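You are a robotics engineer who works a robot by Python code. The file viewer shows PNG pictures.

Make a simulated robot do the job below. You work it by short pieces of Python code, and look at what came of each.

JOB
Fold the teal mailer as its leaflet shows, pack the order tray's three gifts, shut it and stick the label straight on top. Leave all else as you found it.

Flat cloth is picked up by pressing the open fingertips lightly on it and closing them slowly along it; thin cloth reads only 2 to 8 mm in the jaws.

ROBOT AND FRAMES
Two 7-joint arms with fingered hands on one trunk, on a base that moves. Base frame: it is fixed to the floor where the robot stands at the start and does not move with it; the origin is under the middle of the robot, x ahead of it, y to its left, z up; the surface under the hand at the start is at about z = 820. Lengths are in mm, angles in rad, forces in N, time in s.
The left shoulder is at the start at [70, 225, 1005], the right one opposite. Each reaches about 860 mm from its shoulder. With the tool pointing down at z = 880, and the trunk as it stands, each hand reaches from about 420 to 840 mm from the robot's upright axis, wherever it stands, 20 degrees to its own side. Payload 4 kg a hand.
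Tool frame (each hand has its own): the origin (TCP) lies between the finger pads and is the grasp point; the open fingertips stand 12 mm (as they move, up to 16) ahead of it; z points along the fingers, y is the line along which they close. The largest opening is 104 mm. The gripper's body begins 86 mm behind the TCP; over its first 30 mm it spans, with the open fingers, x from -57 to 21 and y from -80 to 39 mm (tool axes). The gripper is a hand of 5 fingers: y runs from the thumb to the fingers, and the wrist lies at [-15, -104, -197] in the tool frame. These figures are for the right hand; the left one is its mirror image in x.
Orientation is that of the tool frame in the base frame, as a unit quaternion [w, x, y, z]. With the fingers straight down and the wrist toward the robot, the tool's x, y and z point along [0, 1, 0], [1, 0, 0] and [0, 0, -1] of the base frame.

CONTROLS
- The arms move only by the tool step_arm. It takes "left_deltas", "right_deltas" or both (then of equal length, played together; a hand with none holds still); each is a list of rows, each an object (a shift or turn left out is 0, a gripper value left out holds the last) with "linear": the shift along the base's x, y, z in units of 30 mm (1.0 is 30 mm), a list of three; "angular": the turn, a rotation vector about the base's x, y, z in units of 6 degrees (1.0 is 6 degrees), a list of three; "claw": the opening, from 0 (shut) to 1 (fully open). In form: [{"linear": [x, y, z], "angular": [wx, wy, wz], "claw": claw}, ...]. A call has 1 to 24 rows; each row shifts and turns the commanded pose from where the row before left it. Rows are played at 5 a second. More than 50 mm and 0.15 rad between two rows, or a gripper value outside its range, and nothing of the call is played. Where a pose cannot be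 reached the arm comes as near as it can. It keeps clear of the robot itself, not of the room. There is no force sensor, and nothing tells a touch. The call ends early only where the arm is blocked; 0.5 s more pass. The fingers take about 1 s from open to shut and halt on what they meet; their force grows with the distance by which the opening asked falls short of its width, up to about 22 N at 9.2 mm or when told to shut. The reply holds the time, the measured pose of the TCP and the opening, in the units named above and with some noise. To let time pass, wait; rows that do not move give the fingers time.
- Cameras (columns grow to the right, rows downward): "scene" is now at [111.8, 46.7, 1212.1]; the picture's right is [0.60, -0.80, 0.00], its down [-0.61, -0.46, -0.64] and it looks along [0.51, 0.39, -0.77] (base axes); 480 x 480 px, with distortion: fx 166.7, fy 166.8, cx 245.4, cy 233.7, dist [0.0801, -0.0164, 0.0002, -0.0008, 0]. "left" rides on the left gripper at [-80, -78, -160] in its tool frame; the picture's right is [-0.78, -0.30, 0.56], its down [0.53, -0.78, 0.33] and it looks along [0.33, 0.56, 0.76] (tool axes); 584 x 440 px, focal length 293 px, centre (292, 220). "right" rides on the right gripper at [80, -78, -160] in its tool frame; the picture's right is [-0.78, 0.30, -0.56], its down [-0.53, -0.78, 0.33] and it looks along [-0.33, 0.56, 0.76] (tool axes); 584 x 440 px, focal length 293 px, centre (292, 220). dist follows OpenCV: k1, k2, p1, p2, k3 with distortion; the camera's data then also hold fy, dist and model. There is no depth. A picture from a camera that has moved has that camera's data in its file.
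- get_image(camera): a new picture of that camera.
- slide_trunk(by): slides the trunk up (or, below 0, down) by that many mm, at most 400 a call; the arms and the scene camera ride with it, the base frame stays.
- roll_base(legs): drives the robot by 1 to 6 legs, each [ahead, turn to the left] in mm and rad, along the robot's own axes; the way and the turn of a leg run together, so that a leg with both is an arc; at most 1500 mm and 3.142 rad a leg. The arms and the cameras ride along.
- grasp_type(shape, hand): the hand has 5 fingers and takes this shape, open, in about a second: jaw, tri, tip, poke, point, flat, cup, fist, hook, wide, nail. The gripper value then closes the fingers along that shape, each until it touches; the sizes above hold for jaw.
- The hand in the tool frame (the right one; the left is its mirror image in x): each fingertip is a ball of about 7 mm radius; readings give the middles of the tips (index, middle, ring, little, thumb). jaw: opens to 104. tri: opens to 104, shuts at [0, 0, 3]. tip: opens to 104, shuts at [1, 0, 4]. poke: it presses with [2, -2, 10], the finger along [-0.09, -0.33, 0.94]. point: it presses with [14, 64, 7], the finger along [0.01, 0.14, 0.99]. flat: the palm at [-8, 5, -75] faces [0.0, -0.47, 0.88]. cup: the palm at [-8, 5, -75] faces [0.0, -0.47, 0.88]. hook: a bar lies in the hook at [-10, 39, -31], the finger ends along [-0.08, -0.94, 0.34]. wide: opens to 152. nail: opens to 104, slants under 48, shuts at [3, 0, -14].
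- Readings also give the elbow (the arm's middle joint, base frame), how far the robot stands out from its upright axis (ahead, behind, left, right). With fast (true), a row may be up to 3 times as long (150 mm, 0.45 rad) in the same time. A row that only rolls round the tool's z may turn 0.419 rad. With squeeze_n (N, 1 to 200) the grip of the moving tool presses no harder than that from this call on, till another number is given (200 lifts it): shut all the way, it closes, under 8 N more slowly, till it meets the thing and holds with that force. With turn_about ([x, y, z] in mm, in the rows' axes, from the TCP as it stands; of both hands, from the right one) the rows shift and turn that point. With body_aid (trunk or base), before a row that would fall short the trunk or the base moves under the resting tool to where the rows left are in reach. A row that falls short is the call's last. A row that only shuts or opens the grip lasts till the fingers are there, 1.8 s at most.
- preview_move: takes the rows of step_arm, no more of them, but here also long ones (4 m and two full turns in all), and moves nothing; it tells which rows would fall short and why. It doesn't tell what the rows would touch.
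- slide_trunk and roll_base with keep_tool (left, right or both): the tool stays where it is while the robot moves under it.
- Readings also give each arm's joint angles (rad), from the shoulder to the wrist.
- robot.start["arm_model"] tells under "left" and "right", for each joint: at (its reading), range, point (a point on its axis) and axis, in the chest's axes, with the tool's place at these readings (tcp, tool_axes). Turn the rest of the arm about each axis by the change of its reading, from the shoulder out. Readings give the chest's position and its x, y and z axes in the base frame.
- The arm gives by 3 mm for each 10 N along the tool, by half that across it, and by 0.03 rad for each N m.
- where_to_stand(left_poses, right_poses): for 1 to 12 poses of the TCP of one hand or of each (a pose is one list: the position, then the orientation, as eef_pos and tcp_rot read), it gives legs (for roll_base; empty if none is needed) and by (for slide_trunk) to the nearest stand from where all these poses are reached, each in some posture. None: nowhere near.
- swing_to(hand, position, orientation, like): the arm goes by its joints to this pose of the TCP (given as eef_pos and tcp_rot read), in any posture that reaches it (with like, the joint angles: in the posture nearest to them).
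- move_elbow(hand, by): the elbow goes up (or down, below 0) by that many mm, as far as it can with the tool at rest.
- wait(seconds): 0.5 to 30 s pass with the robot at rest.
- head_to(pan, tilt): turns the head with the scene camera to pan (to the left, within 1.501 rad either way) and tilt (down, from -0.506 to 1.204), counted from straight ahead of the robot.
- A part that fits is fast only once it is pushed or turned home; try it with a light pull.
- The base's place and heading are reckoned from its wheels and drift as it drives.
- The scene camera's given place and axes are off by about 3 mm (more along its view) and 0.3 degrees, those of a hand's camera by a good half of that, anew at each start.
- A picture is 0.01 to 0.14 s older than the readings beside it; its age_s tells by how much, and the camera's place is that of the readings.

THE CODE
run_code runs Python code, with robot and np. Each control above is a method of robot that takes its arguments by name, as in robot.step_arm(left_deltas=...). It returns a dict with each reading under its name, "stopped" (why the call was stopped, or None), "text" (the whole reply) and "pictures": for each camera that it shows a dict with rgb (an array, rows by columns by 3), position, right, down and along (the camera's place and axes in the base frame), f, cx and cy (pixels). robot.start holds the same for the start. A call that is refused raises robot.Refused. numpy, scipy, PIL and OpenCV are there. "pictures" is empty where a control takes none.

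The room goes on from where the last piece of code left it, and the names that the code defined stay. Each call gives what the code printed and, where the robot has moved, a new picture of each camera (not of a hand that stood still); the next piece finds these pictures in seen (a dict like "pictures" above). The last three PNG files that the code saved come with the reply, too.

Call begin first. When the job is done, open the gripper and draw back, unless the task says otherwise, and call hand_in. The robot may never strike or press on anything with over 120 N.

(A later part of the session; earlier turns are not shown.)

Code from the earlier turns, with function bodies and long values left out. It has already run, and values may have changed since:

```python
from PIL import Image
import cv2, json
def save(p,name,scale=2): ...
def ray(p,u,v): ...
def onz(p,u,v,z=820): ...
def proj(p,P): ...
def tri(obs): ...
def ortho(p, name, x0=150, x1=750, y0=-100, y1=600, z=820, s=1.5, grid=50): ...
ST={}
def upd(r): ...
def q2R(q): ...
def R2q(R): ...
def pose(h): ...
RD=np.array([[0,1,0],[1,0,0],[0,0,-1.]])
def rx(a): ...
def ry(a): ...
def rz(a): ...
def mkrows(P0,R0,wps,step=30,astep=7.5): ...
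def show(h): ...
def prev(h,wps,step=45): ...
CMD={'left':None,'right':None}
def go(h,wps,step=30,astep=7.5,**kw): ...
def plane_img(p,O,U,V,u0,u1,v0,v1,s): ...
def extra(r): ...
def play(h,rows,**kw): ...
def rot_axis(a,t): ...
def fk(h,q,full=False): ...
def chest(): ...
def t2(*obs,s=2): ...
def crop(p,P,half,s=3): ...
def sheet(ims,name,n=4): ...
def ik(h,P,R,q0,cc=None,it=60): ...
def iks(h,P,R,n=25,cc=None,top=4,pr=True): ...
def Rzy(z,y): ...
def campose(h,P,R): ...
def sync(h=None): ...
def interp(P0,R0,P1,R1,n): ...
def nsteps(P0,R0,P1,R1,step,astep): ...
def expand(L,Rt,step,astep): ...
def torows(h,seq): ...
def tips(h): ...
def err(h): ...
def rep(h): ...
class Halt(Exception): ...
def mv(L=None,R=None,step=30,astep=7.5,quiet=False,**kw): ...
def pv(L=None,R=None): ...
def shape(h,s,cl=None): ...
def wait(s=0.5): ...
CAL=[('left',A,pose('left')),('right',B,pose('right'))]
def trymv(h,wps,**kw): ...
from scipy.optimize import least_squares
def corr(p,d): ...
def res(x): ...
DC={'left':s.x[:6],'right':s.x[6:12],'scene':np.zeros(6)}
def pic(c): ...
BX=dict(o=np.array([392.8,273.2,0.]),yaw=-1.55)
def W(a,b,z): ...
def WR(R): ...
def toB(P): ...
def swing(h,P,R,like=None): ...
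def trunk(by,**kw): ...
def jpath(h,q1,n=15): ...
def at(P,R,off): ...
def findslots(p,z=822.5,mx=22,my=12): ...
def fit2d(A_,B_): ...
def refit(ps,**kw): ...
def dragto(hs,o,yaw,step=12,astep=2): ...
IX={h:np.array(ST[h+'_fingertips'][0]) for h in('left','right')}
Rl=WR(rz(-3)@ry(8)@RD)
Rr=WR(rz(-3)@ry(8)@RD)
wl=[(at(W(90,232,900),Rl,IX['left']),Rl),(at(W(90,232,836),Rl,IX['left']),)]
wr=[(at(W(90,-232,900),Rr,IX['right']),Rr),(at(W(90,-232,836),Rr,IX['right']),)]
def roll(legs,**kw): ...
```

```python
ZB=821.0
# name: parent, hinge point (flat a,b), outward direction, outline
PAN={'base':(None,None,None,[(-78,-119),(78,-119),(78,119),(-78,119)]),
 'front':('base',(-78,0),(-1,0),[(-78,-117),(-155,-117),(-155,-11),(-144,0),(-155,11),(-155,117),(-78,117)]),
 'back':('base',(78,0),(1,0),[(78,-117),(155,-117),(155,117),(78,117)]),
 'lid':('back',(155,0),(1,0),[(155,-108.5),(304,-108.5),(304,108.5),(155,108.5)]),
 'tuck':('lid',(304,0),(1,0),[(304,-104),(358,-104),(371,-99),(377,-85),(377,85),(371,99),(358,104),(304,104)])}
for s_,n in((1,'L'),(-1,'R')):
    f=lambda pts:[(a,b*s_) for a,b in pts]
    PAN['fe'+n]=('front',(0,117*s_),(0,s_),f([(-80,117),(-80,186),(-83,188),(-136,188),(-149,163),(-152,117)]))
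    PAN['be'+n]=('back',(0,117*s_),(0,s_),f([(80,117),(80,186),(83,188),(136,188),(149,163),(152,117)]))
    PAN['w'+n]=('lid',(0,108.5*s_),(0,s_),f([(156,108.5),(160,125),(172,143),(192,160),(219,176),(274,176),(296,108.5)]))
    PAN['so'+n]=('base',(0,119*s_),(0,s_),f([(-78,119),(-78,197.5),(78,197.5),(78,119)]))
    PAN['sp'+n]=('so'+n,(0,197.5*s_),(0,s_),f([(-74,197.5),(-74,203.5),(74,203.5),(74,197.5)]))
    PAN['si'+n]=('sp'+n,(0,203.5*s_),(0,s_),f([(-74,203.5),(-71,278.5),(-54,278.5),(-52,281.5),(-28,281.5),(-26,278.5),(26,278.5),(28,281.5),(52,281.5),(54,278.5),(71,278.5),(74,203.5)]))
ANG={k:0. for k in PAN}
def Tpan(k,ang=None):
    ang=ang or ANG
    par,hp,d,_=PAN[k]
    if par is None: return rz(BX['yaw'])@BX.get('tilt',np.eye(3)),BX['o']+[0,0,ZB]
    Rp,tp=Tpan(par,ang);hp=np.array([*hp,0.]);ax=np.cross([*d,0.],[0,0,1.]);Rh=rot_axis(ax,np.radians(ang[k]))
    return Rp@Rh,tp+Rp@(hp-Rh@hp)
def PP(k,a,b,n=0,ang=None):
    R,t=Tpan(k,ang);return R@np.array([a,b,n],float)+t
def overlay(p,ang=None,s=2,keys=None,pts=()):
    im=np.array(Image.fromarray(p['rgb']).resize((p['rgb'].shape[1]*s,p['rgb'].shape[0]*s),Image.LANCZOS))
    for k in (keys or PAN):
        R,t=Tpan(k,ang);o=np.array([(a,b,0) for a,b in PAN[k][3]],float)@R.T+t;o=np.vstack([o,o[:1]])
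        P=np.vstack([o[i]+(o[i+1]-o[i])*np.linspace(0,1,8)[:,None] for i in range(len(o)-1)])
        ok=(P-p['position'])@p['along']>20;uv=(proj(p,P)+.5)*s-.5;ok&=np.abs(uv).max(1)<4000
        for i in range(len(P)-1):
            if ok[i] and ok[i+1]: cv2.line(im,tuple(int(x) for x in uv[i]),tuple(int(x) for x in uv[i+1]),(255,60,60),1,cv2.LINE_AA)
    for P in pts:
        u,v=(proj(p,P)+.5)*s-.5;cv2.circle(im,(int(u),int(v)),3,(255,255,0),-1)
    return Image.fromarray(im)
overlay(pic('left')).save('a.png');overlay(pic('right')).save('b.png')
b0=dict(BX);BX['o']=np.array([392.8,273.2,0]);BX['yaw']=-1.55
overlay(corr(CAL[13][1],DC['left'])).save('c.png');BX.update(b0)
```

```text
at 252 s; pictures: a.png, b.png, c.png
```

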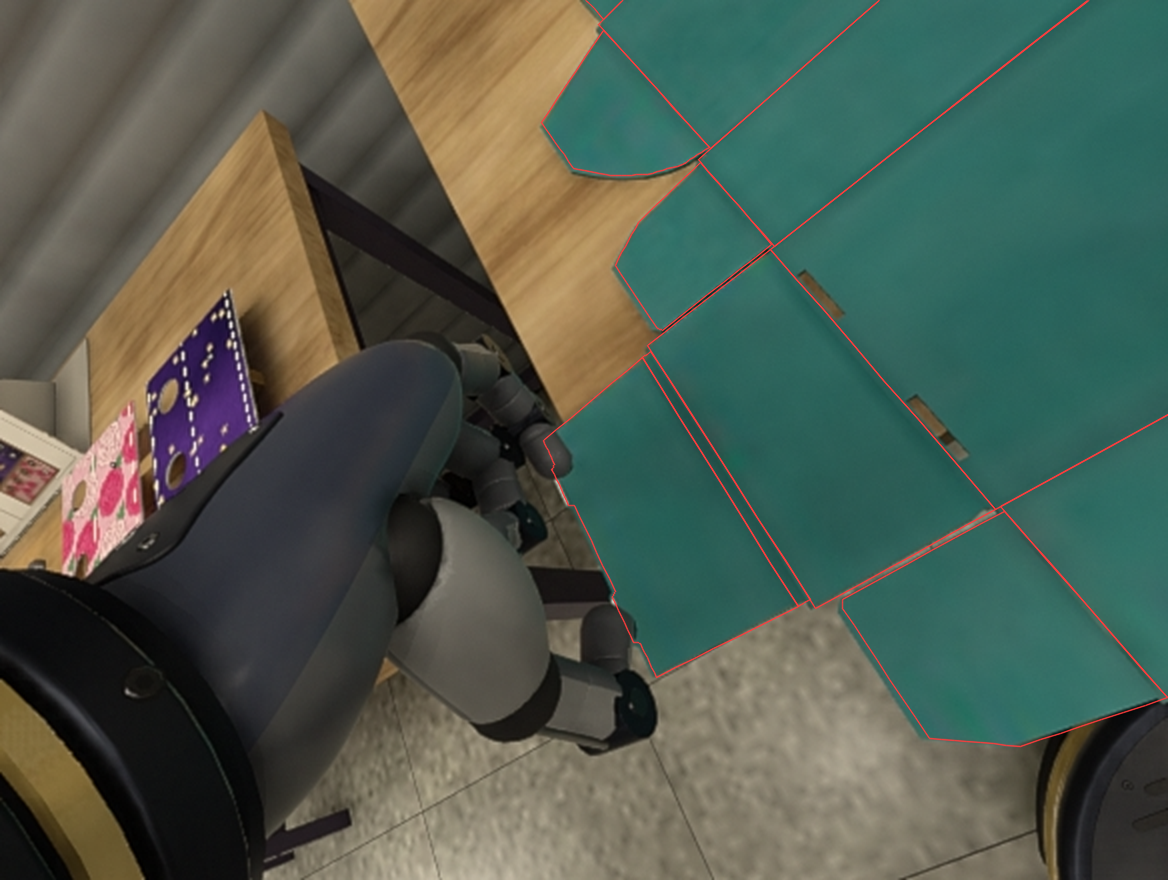

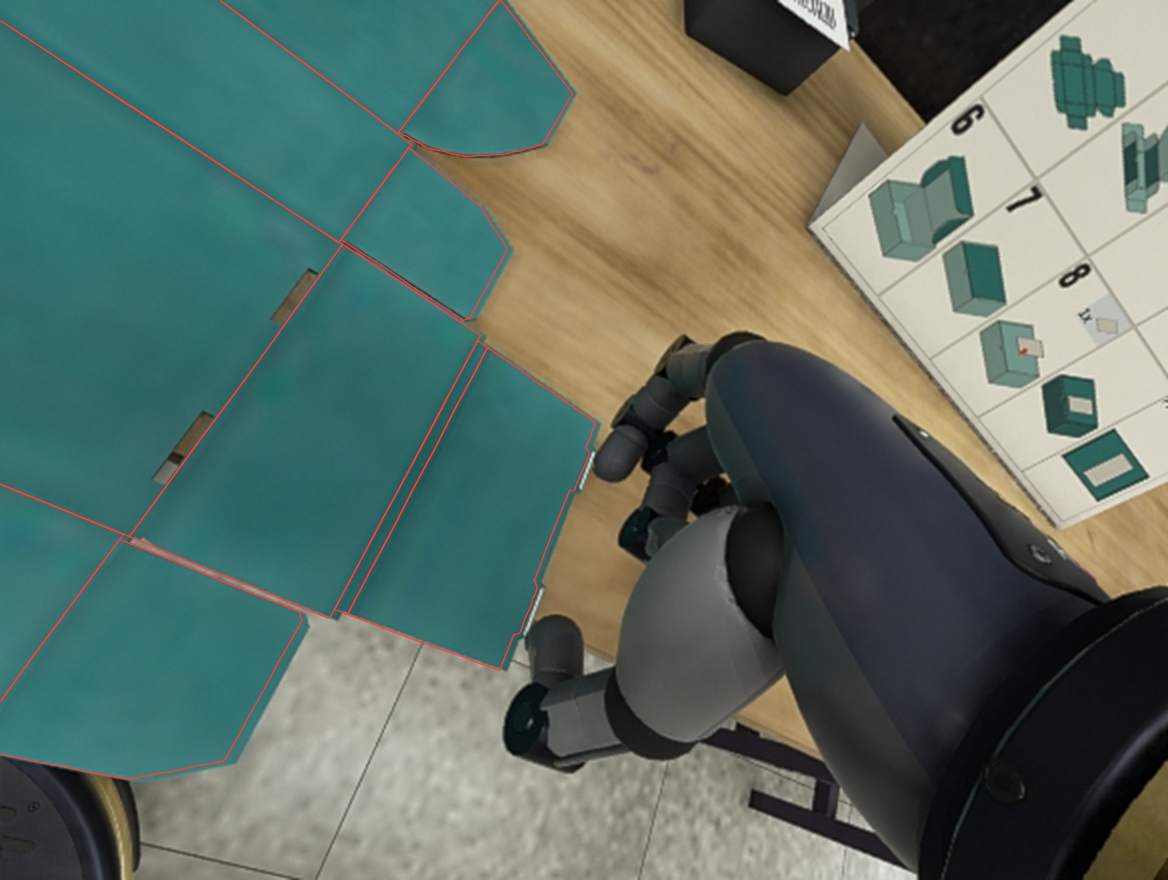

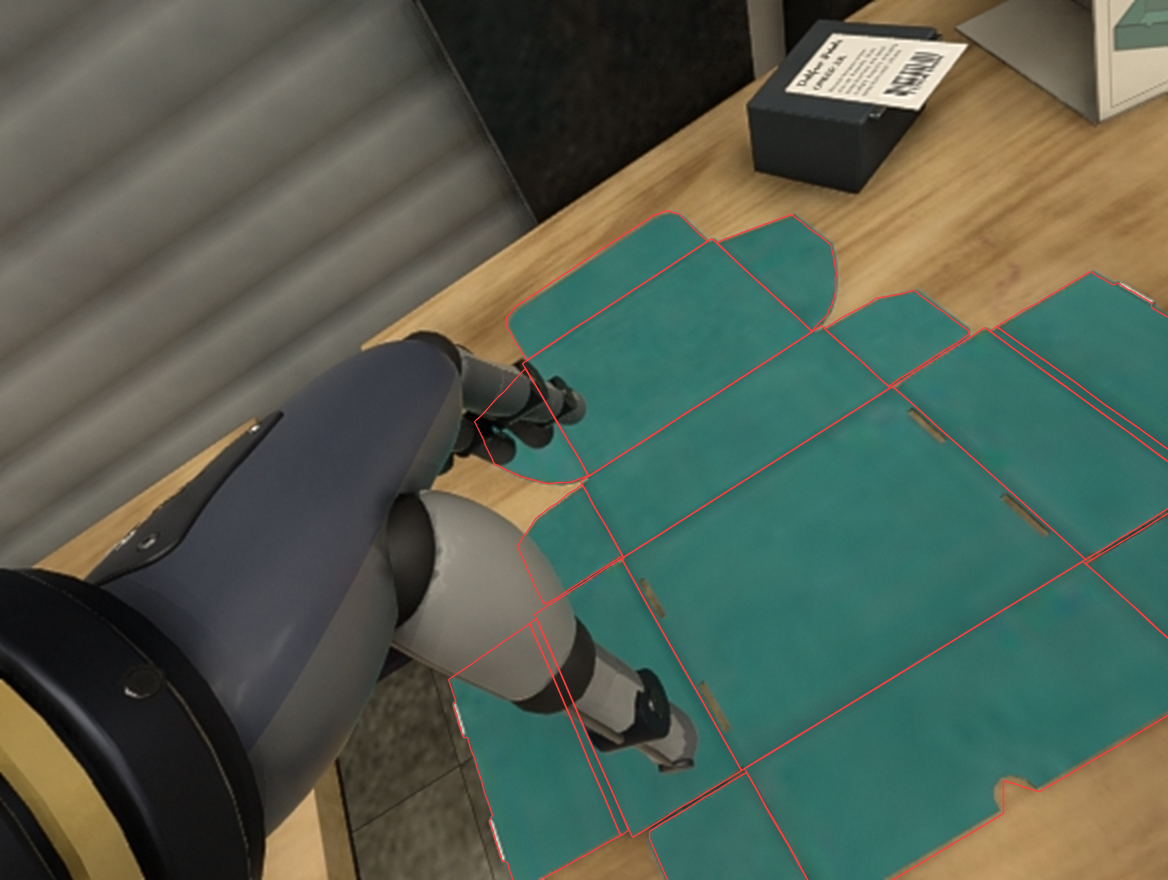

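```python
shape('left','jaw',0.55);shape('right','point');wait()
print(ST['right_fingertips'])
PT={'right':np.array(ST['right_fingertips'][0])};PT['left']=PT['right']*[-1,1,1]
Rl=WR(rz(-78)@RD)
wl=[(W(20,50,900),Rl),(W(20,50,840),)]
if pv(L=wl): mv(L=wl);mv(L=[(W(20,50,831.5),)],step=3)
def fw(th,r=62,b=-40,pitch=None,off=8):
    t=np.radians(th);d=np.array([-np.cos(t),np.sin(t)]);n=np.array([np.sin(t),np.cos(t)]);c=np.array([-78,ZB])+r*d-off*n
    pitch=np.interp(th,[0,40,130],[52,52,25]) if pitch is None else pitch
    R=WR(rz(10)@ry(-pitch)@RD);return at(W(c[0],b,c[1]),R,PT['right']),R
P,R=fw(-25)
wr=[(at(W(-190,-120,900),R,PT['right']),R),(at(W(-190,-40,790),R,PT['right']),),(P,R)]
print(pv(R=wr+[fw(t) for t in(0,30,60,90,130)]))
iks('right',P,R)
```

```text
[[12.3, 63.4, -0.7], [-10.6, -6.7, -57.7], [-24.9, -9.7, -61.9], [-37.0, -9.2, -66.4], [18.0, 31.2, -26.9]]
PV ['every row is in reach']
L [250.7 325.9 839.5] err [-1.3  0.9 -0.5] [-0.1  0.1 -0. ] w 56.5 t 260.2
L [251.2 325.2 834.3] err [-0.8  0.2  2.8] [-0.3 -0.   0.2] w 56.2 t 261.1
PV ['every row is in reach']
True
  m 0.82 [-0.03  0.49 -1.31  1.53 -1.68 -1.18  2.13] el [-229.  -73.  948.]
  m 0.78 [ 0.01  0.5  -1.37  1.53  1.5   1.22 -1.01] el [-218.  -75.  949.]
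  m 0.72 [ 0.08  0.51 -1.48  1.53 -1.57 -1.29  2.12] el [-199.  -78.  952.]
  m 0.67 [-0.41  0.27 -0.71  1.53  0.91  0.78 -0.82] el [-337.   -9.  947.]
at 261 s; pictures: scene, right, left
```

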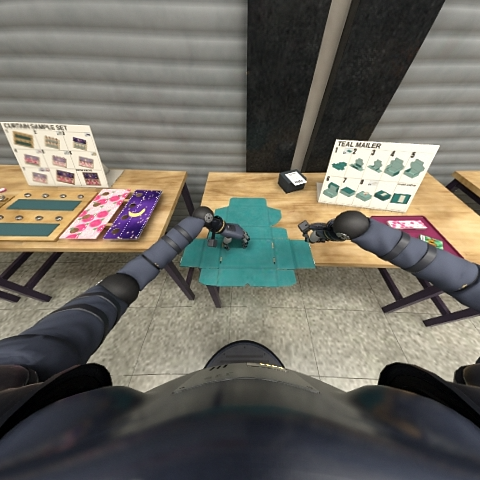

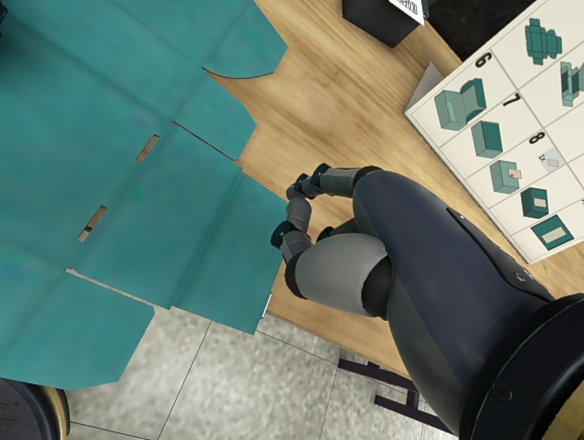

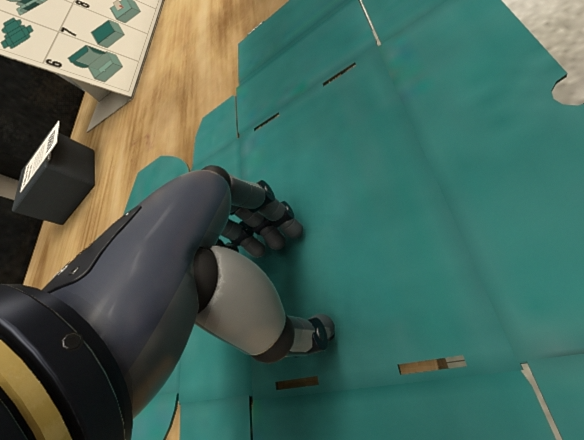

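```python
wr=[(at(W(-200,-120,930),R,PT['right']),R),(at(W(-195,-40,795),R,PT['right']),),(P,R)]
if pv(R=wr): mv(R=wr)
A=pic('right')
mv(R=[fw(t) for t in range(-15,46,10)],step=12)
wait();rep('left');show('right')
ANG['front']=45
overlay(pic('left')).save('a.png');overlay(pic('right')).save('b.png')
```

```text
PV ['every row is in reach']
R [ 62.3 219.9 737.9] err [-0.3 -1.3  0.7] [ 0.1  0.1 -0.1] w 95.9 t 265.0
R [ 62.3 219.  809.3] err [-2.3 -2.  -0.5] [ 0.2 -0.  -0. ] w 95.9 t 266.9
L [250.8 324.2 839.4] err [-1.2 -0.8  7.9] [ 0.  0. -0.] w 53.9 t 267.4
right P [ 62.6 218.8 809.1] y [0.63 0.09 0.77] z [ 0.76  0.11 -0.64] w 95.9 q [-0.    0.62 -1.34  1.87 -1.52 -1.19  1.89] el [-221.9, -109.5, 967.8]
at 267 s; pictures: scene, right, left, a.png, b.png
```

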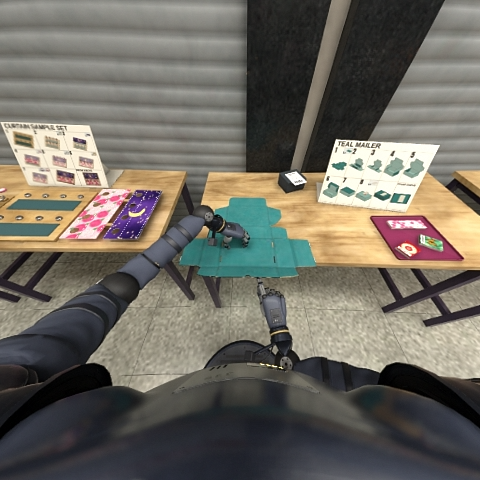

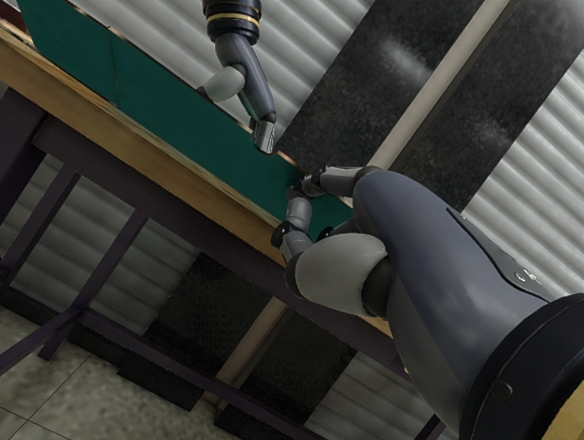

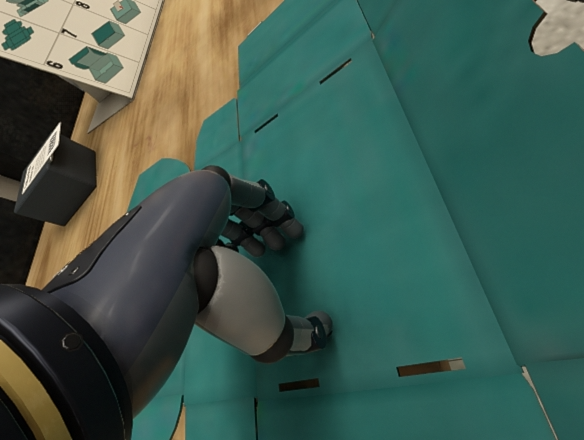

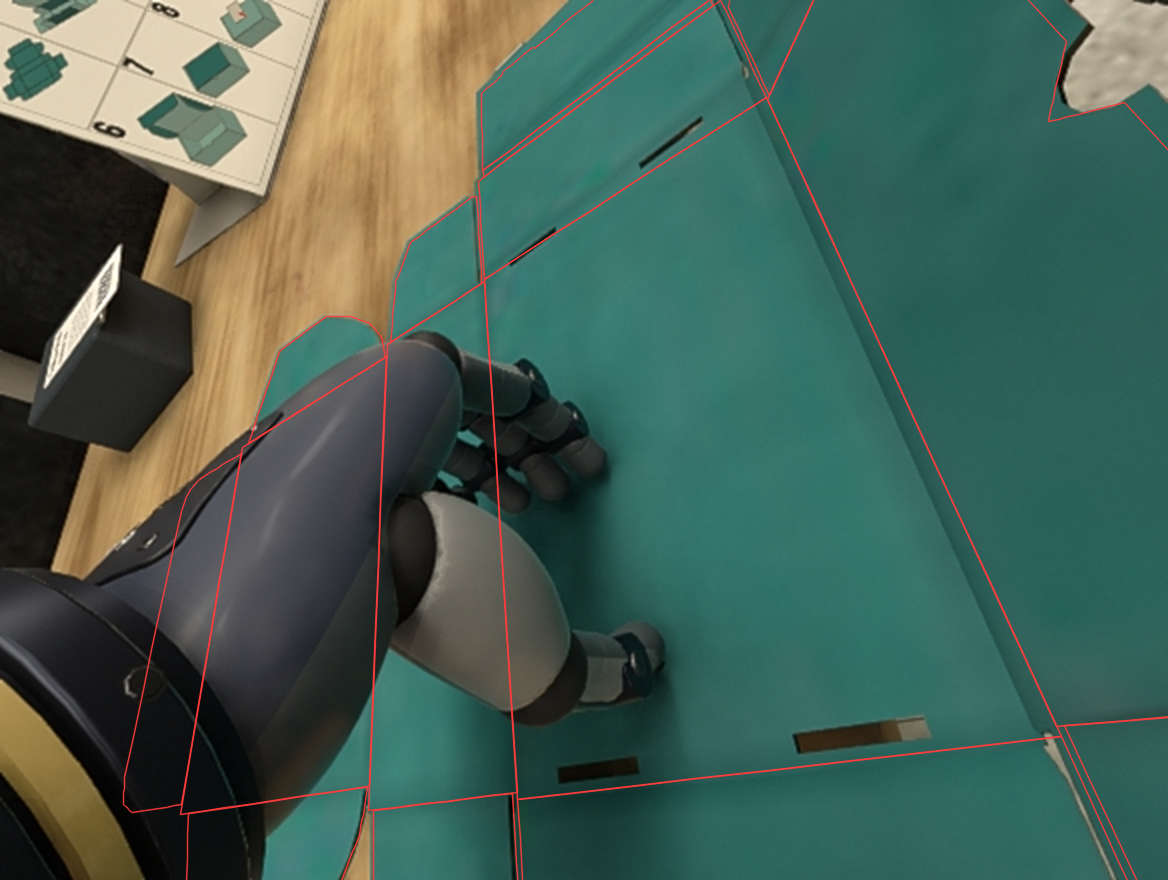

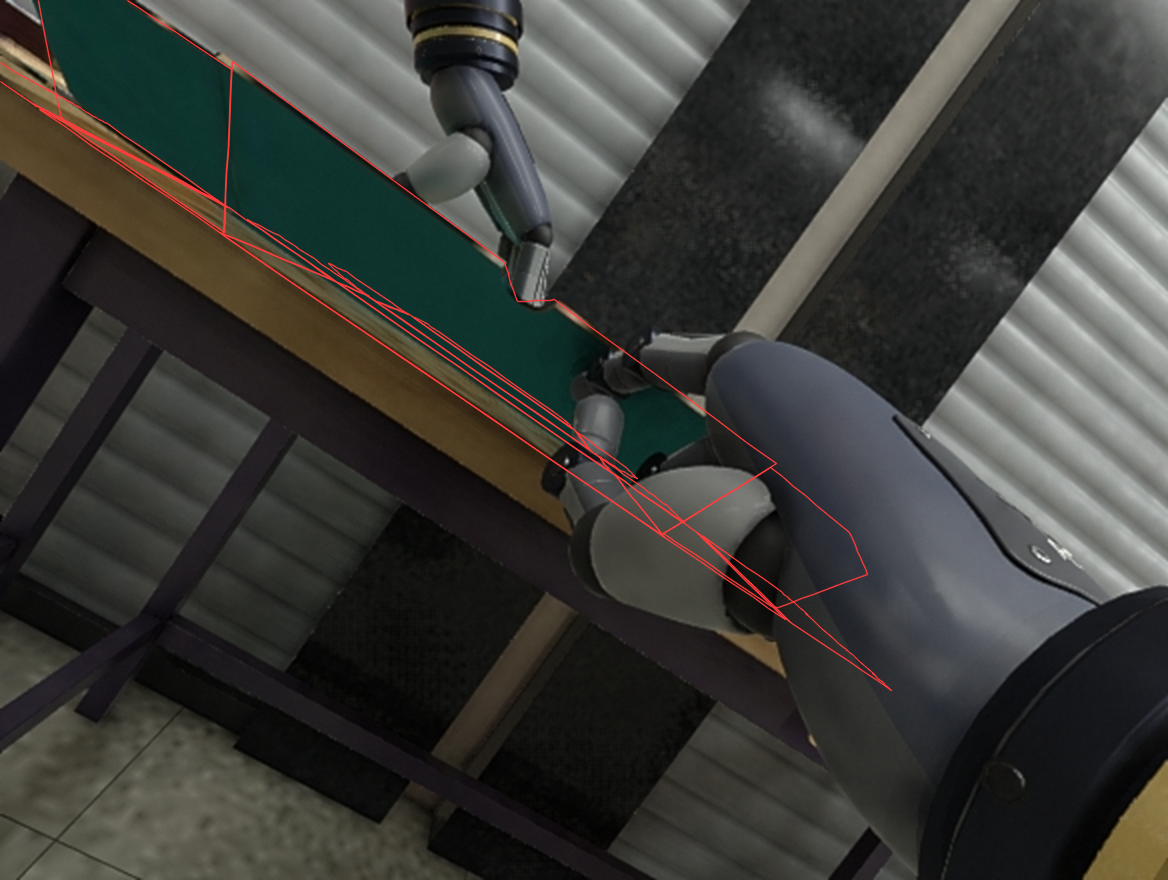

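```python
for t in (35,25,15,5):
    mv(R=[fw(t)],step=12);wait();rep('left')
def fitang(k,obs,lo=-20,hi=190,show=True):
    # obs: (picture, u, v, a, b) with u,v in 1x pixels
    best=[]
    for t in np.arange(lo,hi,0.5):
        A_=dict(ANG);A_[k]=t;best.append((sum(np.sum((proj(p,PP(k,a,b,0,A_))-[u,v])**2) for p,u,v,a,b in obs),t))
    e,t=min(best);print(k,t,'rms px',round((e/len(obs))**.5,1));ANG[k]=t;return t
ANG['front']=15
A=pic('left');B=pic('right');refit([A])
overlay(A).save('a.png');overlay(B).save('b.png')
```

```text
R [ 59.5 219.6 799.6] err [-0.5 -1.7 -0. ] [-0.   0.4  0. ] w 0.0 t 268.1
L [251.8 323.7 837.8] err [-0.2 -1.3  6.3] [-0.1 -0.  -0. ] w 53.9 t 268.6
R [ 54.3 219.9 790.5] err [-1.5 -1.5  0.9] [0.  0.3 0.1] w 0.0 t 269.3
L [251.9 324.1 835.8] err [-0.1 -0.9  4.3] [-0.3 -0.1 -0. ] w 53.9 t 269.8
R [ 50.8 219.3 778.9] err [-2.6 -2.2 -0. ] [-0.1 -0.1  0.1] w 96.1 t 270.5
L [251.3 325.  834.8] err [-0.7  0.   3.3] [-0.3 -0.  -0. ] w 54.5 t 271.0
R [ 52.6 219.9 768.6] err [-0.3 -1.6  0.6] [0. 0. 0.] w 96.1 t 271.9
L [251.3 325.  834.8] err [-0.7  0.   3.3] [-0.3 -0.  -0. ] w 54.5 t 272.4
slots [0, 1, 2, 3] [231.  277.7] -1.46 res 2.4
at 272 s; pictures: scene, right, left, a.png, b.png
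```

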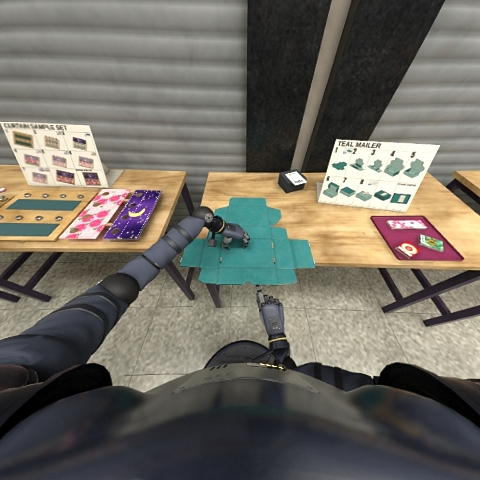

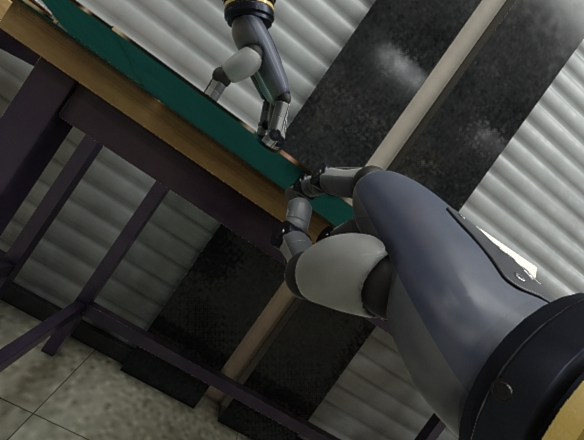

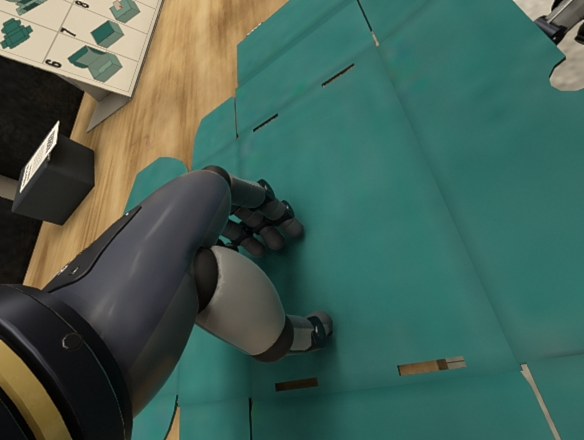

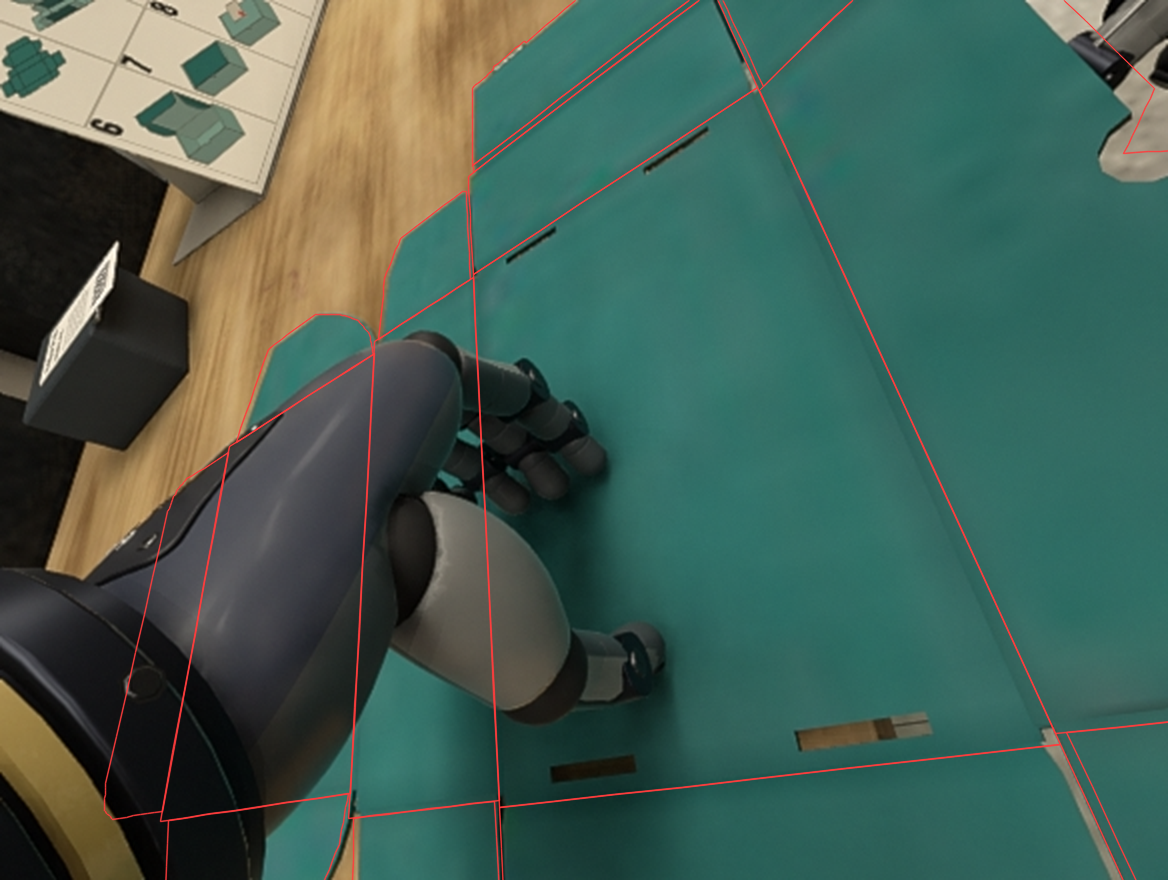

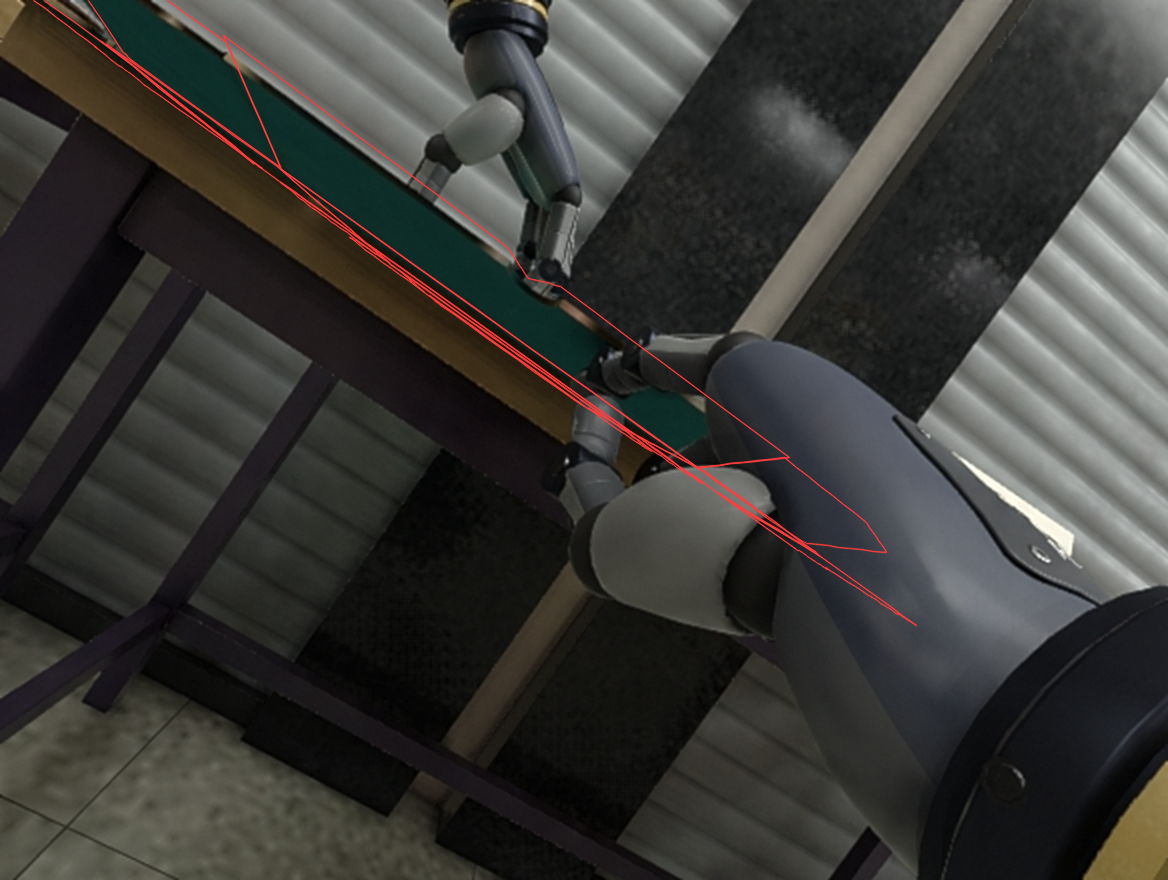

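```python
mv(L=[(W(20,50,842),),(W(-8,50,842),),(W(-8,50,830),)],step=8)
log=[]
for t in (25,45,65,85,100):
    t0=log[-1][0] if log else 5
    mv(R=[fw(x) for x in np.linspace(t0,t,4)[1:]],step=12,quiet=True);wait();log.append((t,err('left'),err('right')))
    print(t,'L',err('left')[0].round(1),'R',err('right')[0].round(1),err('right')[1].round(1),ST['right_fingertips'][0])
ANG['front']=100;overlay(pic('left')).save('a.png')
mv(R=[fw(x) for x in np.linspace(100,20,9)[1:]],step=12);wait();rep('left')
A=pic('left');B=pic('right');ANG['front']=50
overlay(A).save('b.png');overlay(B).save('c.png')
```

```text
L [224.2 328.4 834.3] err [-0.1  0.5  4.3] [-0.3 -0.  -0. ] w 56.0 t 274.4
25 L [-0.2  0.1  5.2] R [-1.  -1.1  0.2] [-0.1  0.1 -0.1] [12.8, 63.1, 0.9]
45 L [ 0.1 -1.2  6.3] R [-1.7 -2.2 -0.4] [0.  0.  0.4] [14.4, 62.0, -0.2]
65 L [ 0.4 -1.6  5.7] R [-1.7 -1.3  0.5] [ 0.2  0.2 -0. ] [14.4, 62.7, -1.3]
85 L [-1.   0.1  4.4] R [-1.8 -1.5  1.3] [-0.1 -0.2 -0.1] [13.6, 63.0, 0.4]
100 L [-1.  -0.3  4.4] R [-3.  -1.1  0.4] [0.2 0.  0.3] [13.9, 62.1, 0.0]
R [ 54.6 221.4 784.4] err [-0.2 -1.9  0.1] [-0.2  0.1  0.2] w 95.7 t 285.3
L [223.  328.  834.4] err [-1.3  0.1  4.4] [-0.1 -0.1  0.1] w 56.9 t 285.8
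at 286 s; pictures: scene, right, left, a.png, b.png, c.png
```

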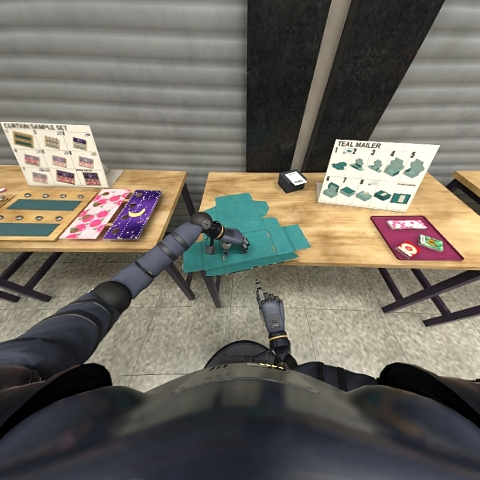

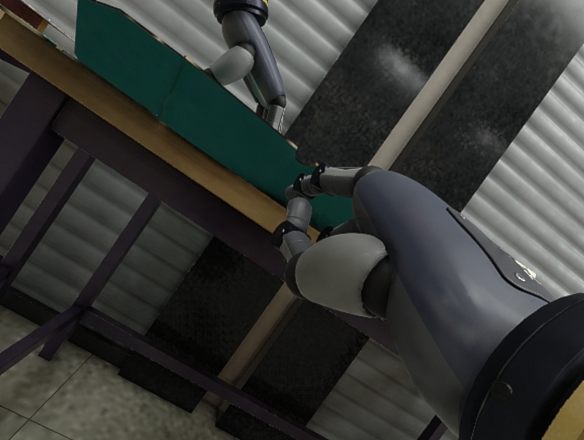

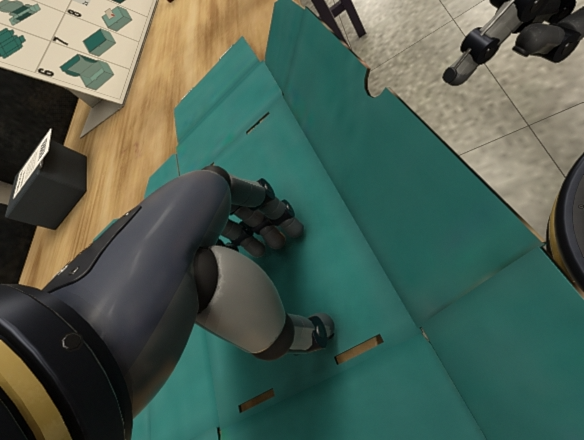

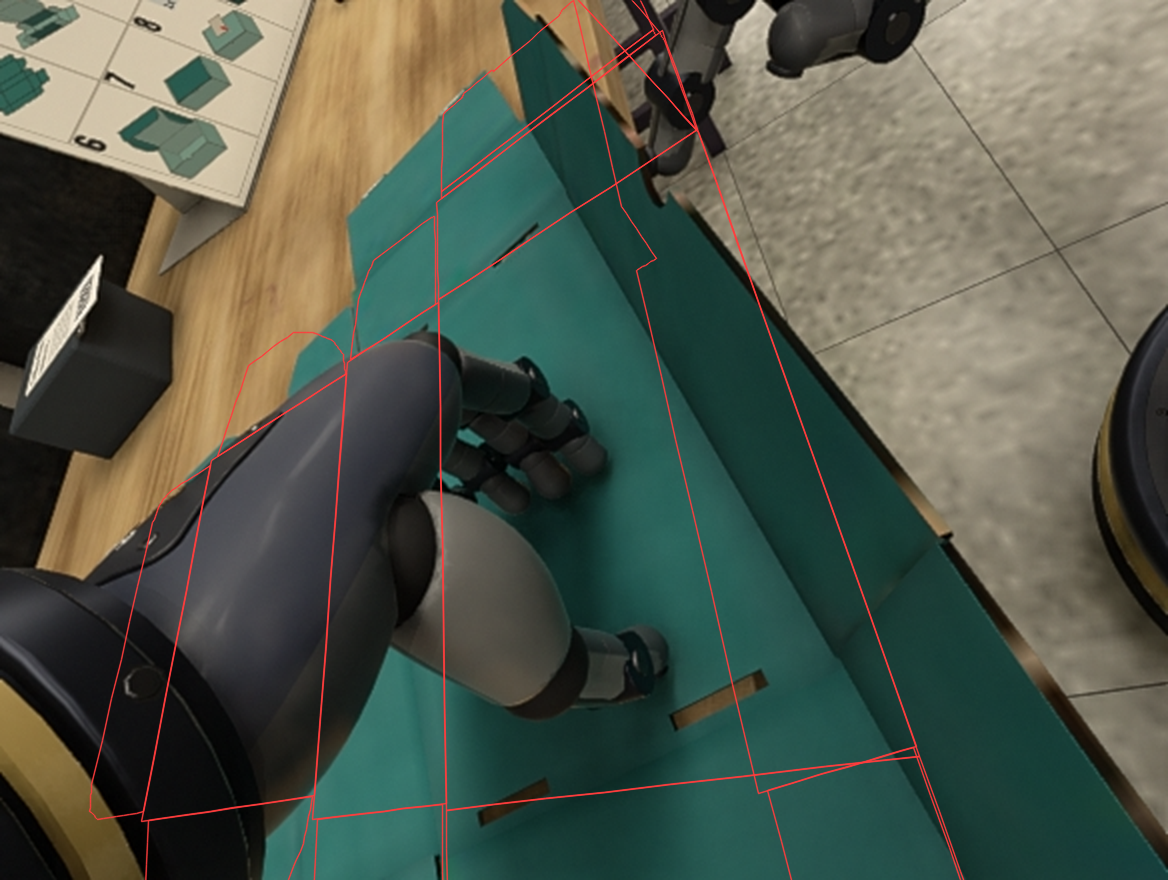

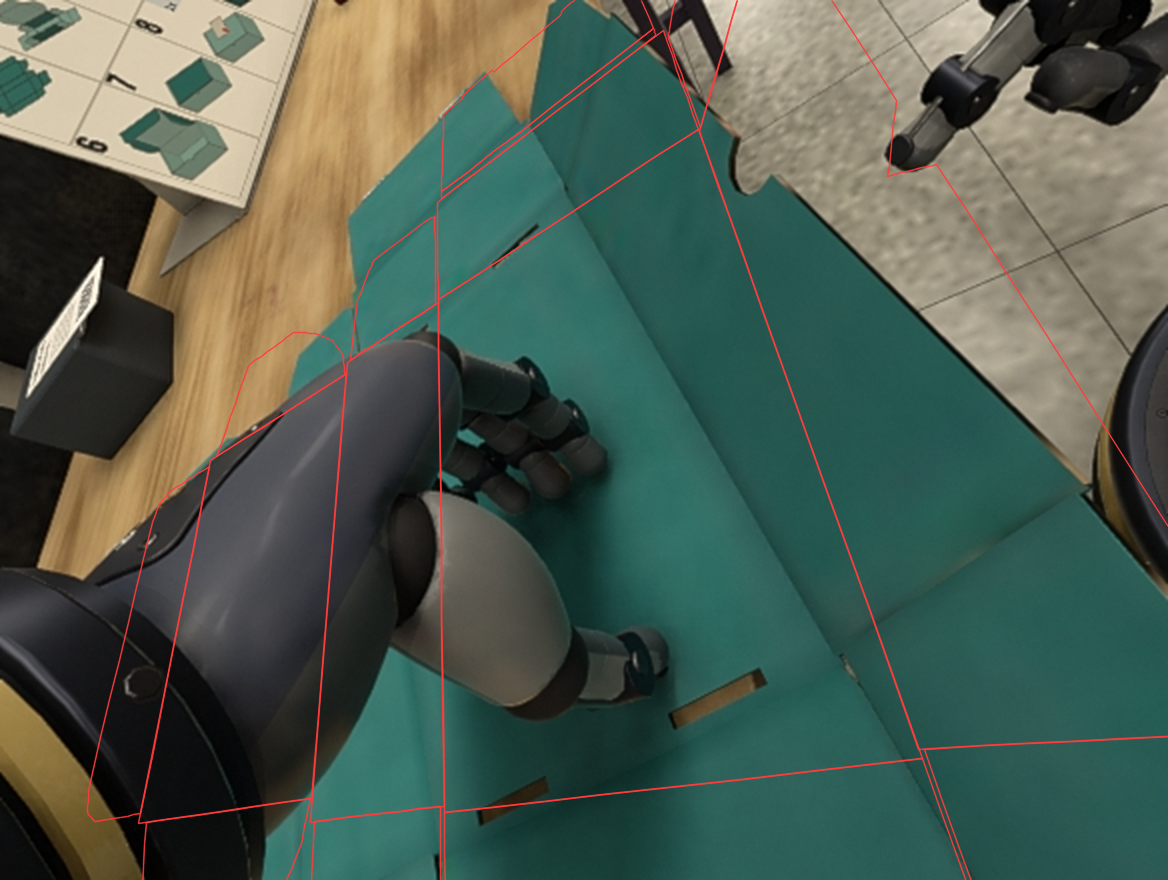

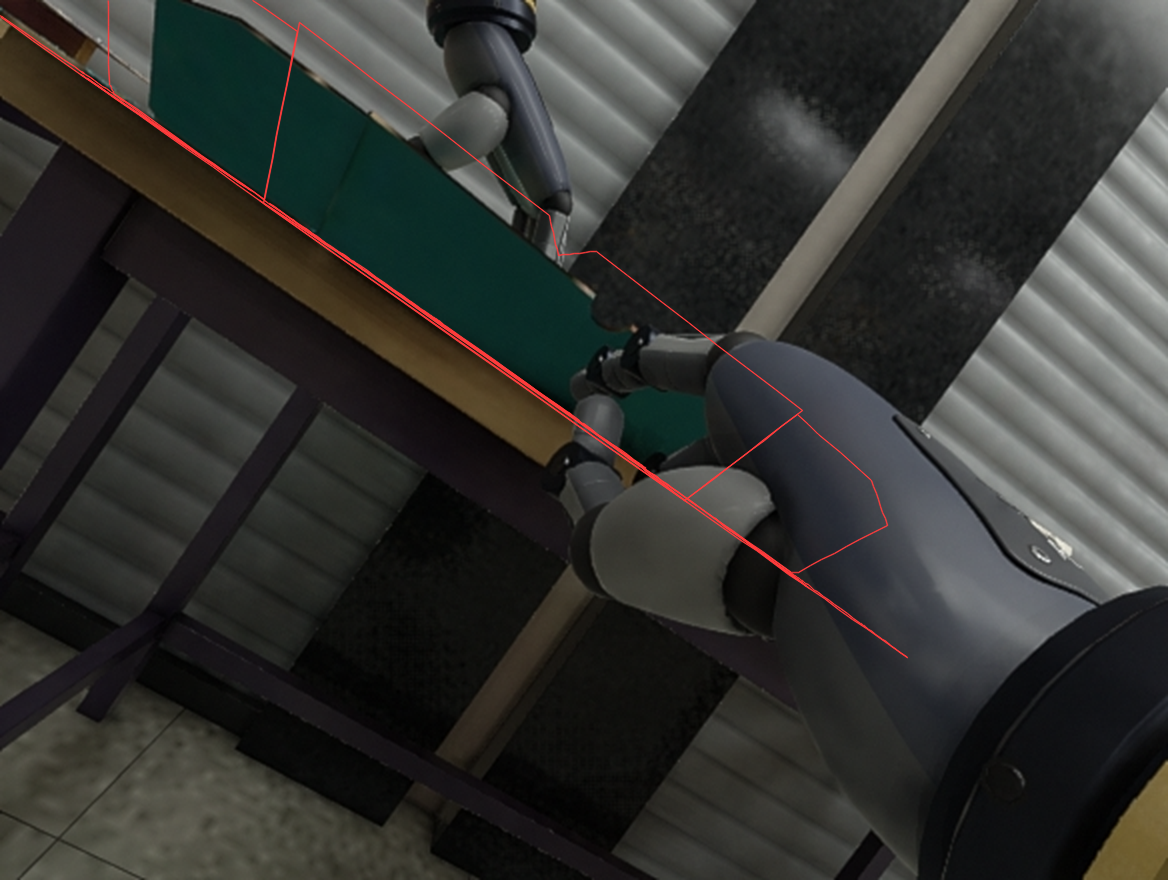

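```python
def fit(obs,keys=(),pose_=True,s=2):
    # obs: (picture, panel, a, b, u, v) in s-times pixels
    def setx(x):
        i=0
        if pose_: BX['o']=np.array([x[0],x[1],0.]);BX['yaw']=x[2];i=3
        for k,v in zip(keys,x[i:]): ANG[k]=v
    def rs(x):
        setx(x);return np.concatenate([proj(p,PP(k,a,b))-(np.array([u,v])+.5)/s+.5 for p,k,a,b,u,v in obs])
    x0=np.array(([BX['o'][0],BX['o'][1],BX['yaw']] if pose_ else [])+[ANG[k] for k in keys],float)
    r=least_squares(rs,x0);setx(r.x);print('o',BX['o'][:2].round(1),'yaw',round(BX['yaw'],1),{k:round(ANG[k],1) for k in keys},'res',np.abs(r.fun).reshape(-1,2).max(1).round(1))
base=[(A,'base',-40.3,113.9,718,699),(A,'base',40.3,113.9,513,802),(A,'base',-40.3,-113.9,514,246),(A,'base',-78,118,843,657)]
fit(base+[(A,'front',-155,117,950,537),(A,'front',-155,11,672,192)],['front'])
fit(base+[(A,'front',-155,117,1090,486),(A,'front',-155,11,776,176),(A,'front',-155,-11,737,138),(B,'front',-155,117,372,112)],['front'])
overlay(pic('scene'),s=3).crop((400,450,1100,950)).save('a.png')
print(toB(tips('left')).round(1))
```

```text
o [266.3 275.7] yaw 12.1 {'front': np.float64(63.6)} res [2.7 1.8 0.9 1.8 1.1 5.6]
o [267.3 275.7] yaw 12.1 {'front': np.float64(40.2)} res [3.  2.6 0.2 2.2 2.  4.3 4.3 3. ]
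[[-39.4  26.  830.4]
 [-23.4  24.1 829.8]
 [ -7.   23.  834.3]
 [  9.6  20.6 846.4]
 [-31.7  96.5 831.3]]
at 286 s; pictures: a.png
```

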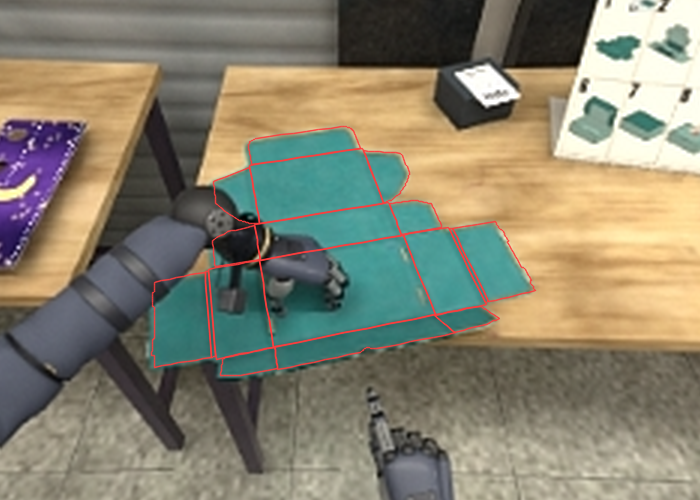

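```python
mv(L=[(CMD['left'][0]+[0,0,40],)])
Rl=WR(rz(-108)@RD)
wl=[(W(104,15,880),Rl,0.7),(W(104,15,842),None,0.7)]
if pv(L=wl): mv(L=wl);mv(L=[(W(104,15,828),)],step=4)
print(toB(tips('left')).round(1),toB(campose('left',*pose('left'))['position']).round())
def tb(phi,b=22):
    t=np.radians(9.9+phi);R=WR(rz(0)@ry(-52)@RD);return at(W(78-202.4*np.cos(t),b,ZB+202.4*np.sin(t)),R,PT['right']),R
P,R=tb(-6)
wr=[(P+rz(BX['yaw'])@[-25,0,0],R),(P,R)]
if pv(R=wr+[tb(x) for x in (0,20,40,52)]):
    mv(R=wr);mv(R=[tb(x) for x in (0,5,10,15,20,25)],step=15);wait();rep('left')
```

```text
L [223.5 328.7 869. ] err [-0.8  0.8 -1. ] [0.1 0.1 0.1] w 57.6 t 286.7
PV ['left hand would fall short: row 5 (row 5: joint 4 at its end (1 is at the shoulder); short by 20.0 mm and 0.0 rad; the last pose is in reach with the trunk moved by -50.0 mm; with body_aid the robot looks for a place from which the rows are in reach)']
[[-38.8  26.6 864.8]
 [-22.8  24.7 864.2]
 [ -6.3  23.6 868.7]
 [ 10.2  21.1 880.6]
 [-30.3  97.2 865.9]] [-109.  141. 1029.]
PV ['every row is in reach']
R [105.7 249.8 783.1] err [-0.8 -1.3 -1.3] [-0.2  0.   0.1] w 95.7 t 288.5
R [140.4 257.  885.1] err [-1.2 -1.6 -1.3] [-0.2  0.   0.1] w 95.7 t 291.5
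L [223.8 328.6 868.9] err [-0.5  0.7 -1.1] [-0.   0.1  0.1] w 56.9 t 292.0
at 292 s; pictures: scene, right, left
```

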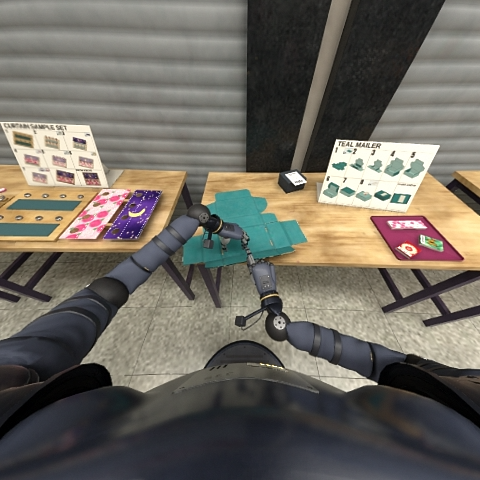

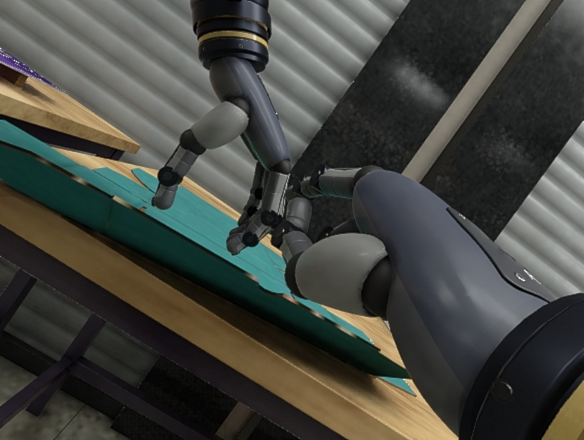

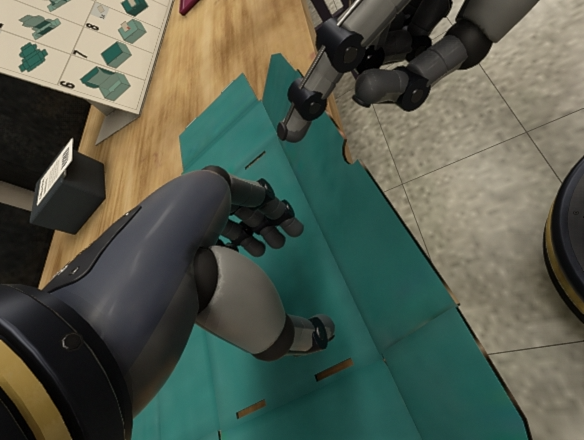

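```python
def do(L=None,R=None,**kw):
    if not pv(L=L,R=R): raise Halt()
    return mv(L=L,R=R,**kw)
mv(L=[(CMD['left'][0]+[0,20,120],)],R=[(CMD['right'][0]+[-30,-60,120],)])
trunk(-70)
A=pic('left');overlay(A).save('a.png');S=pic('scene');overlay(S,s=3).crop((400,450,1100,950)).save('b.png')
```

```text
L [223.4 349.5 990.1] err [-0.9  1.6  0.1] [0.1 0.1 0.1] w 56.9 t 293.6
R [ 110.9  197.9 1006.4] err [-0.7 -0.7 -0. ] [-0.3  0.  -0.1] w 95.7 t 293.6
at 296 s; pictures: scene, right, left, a.png, b.png
```

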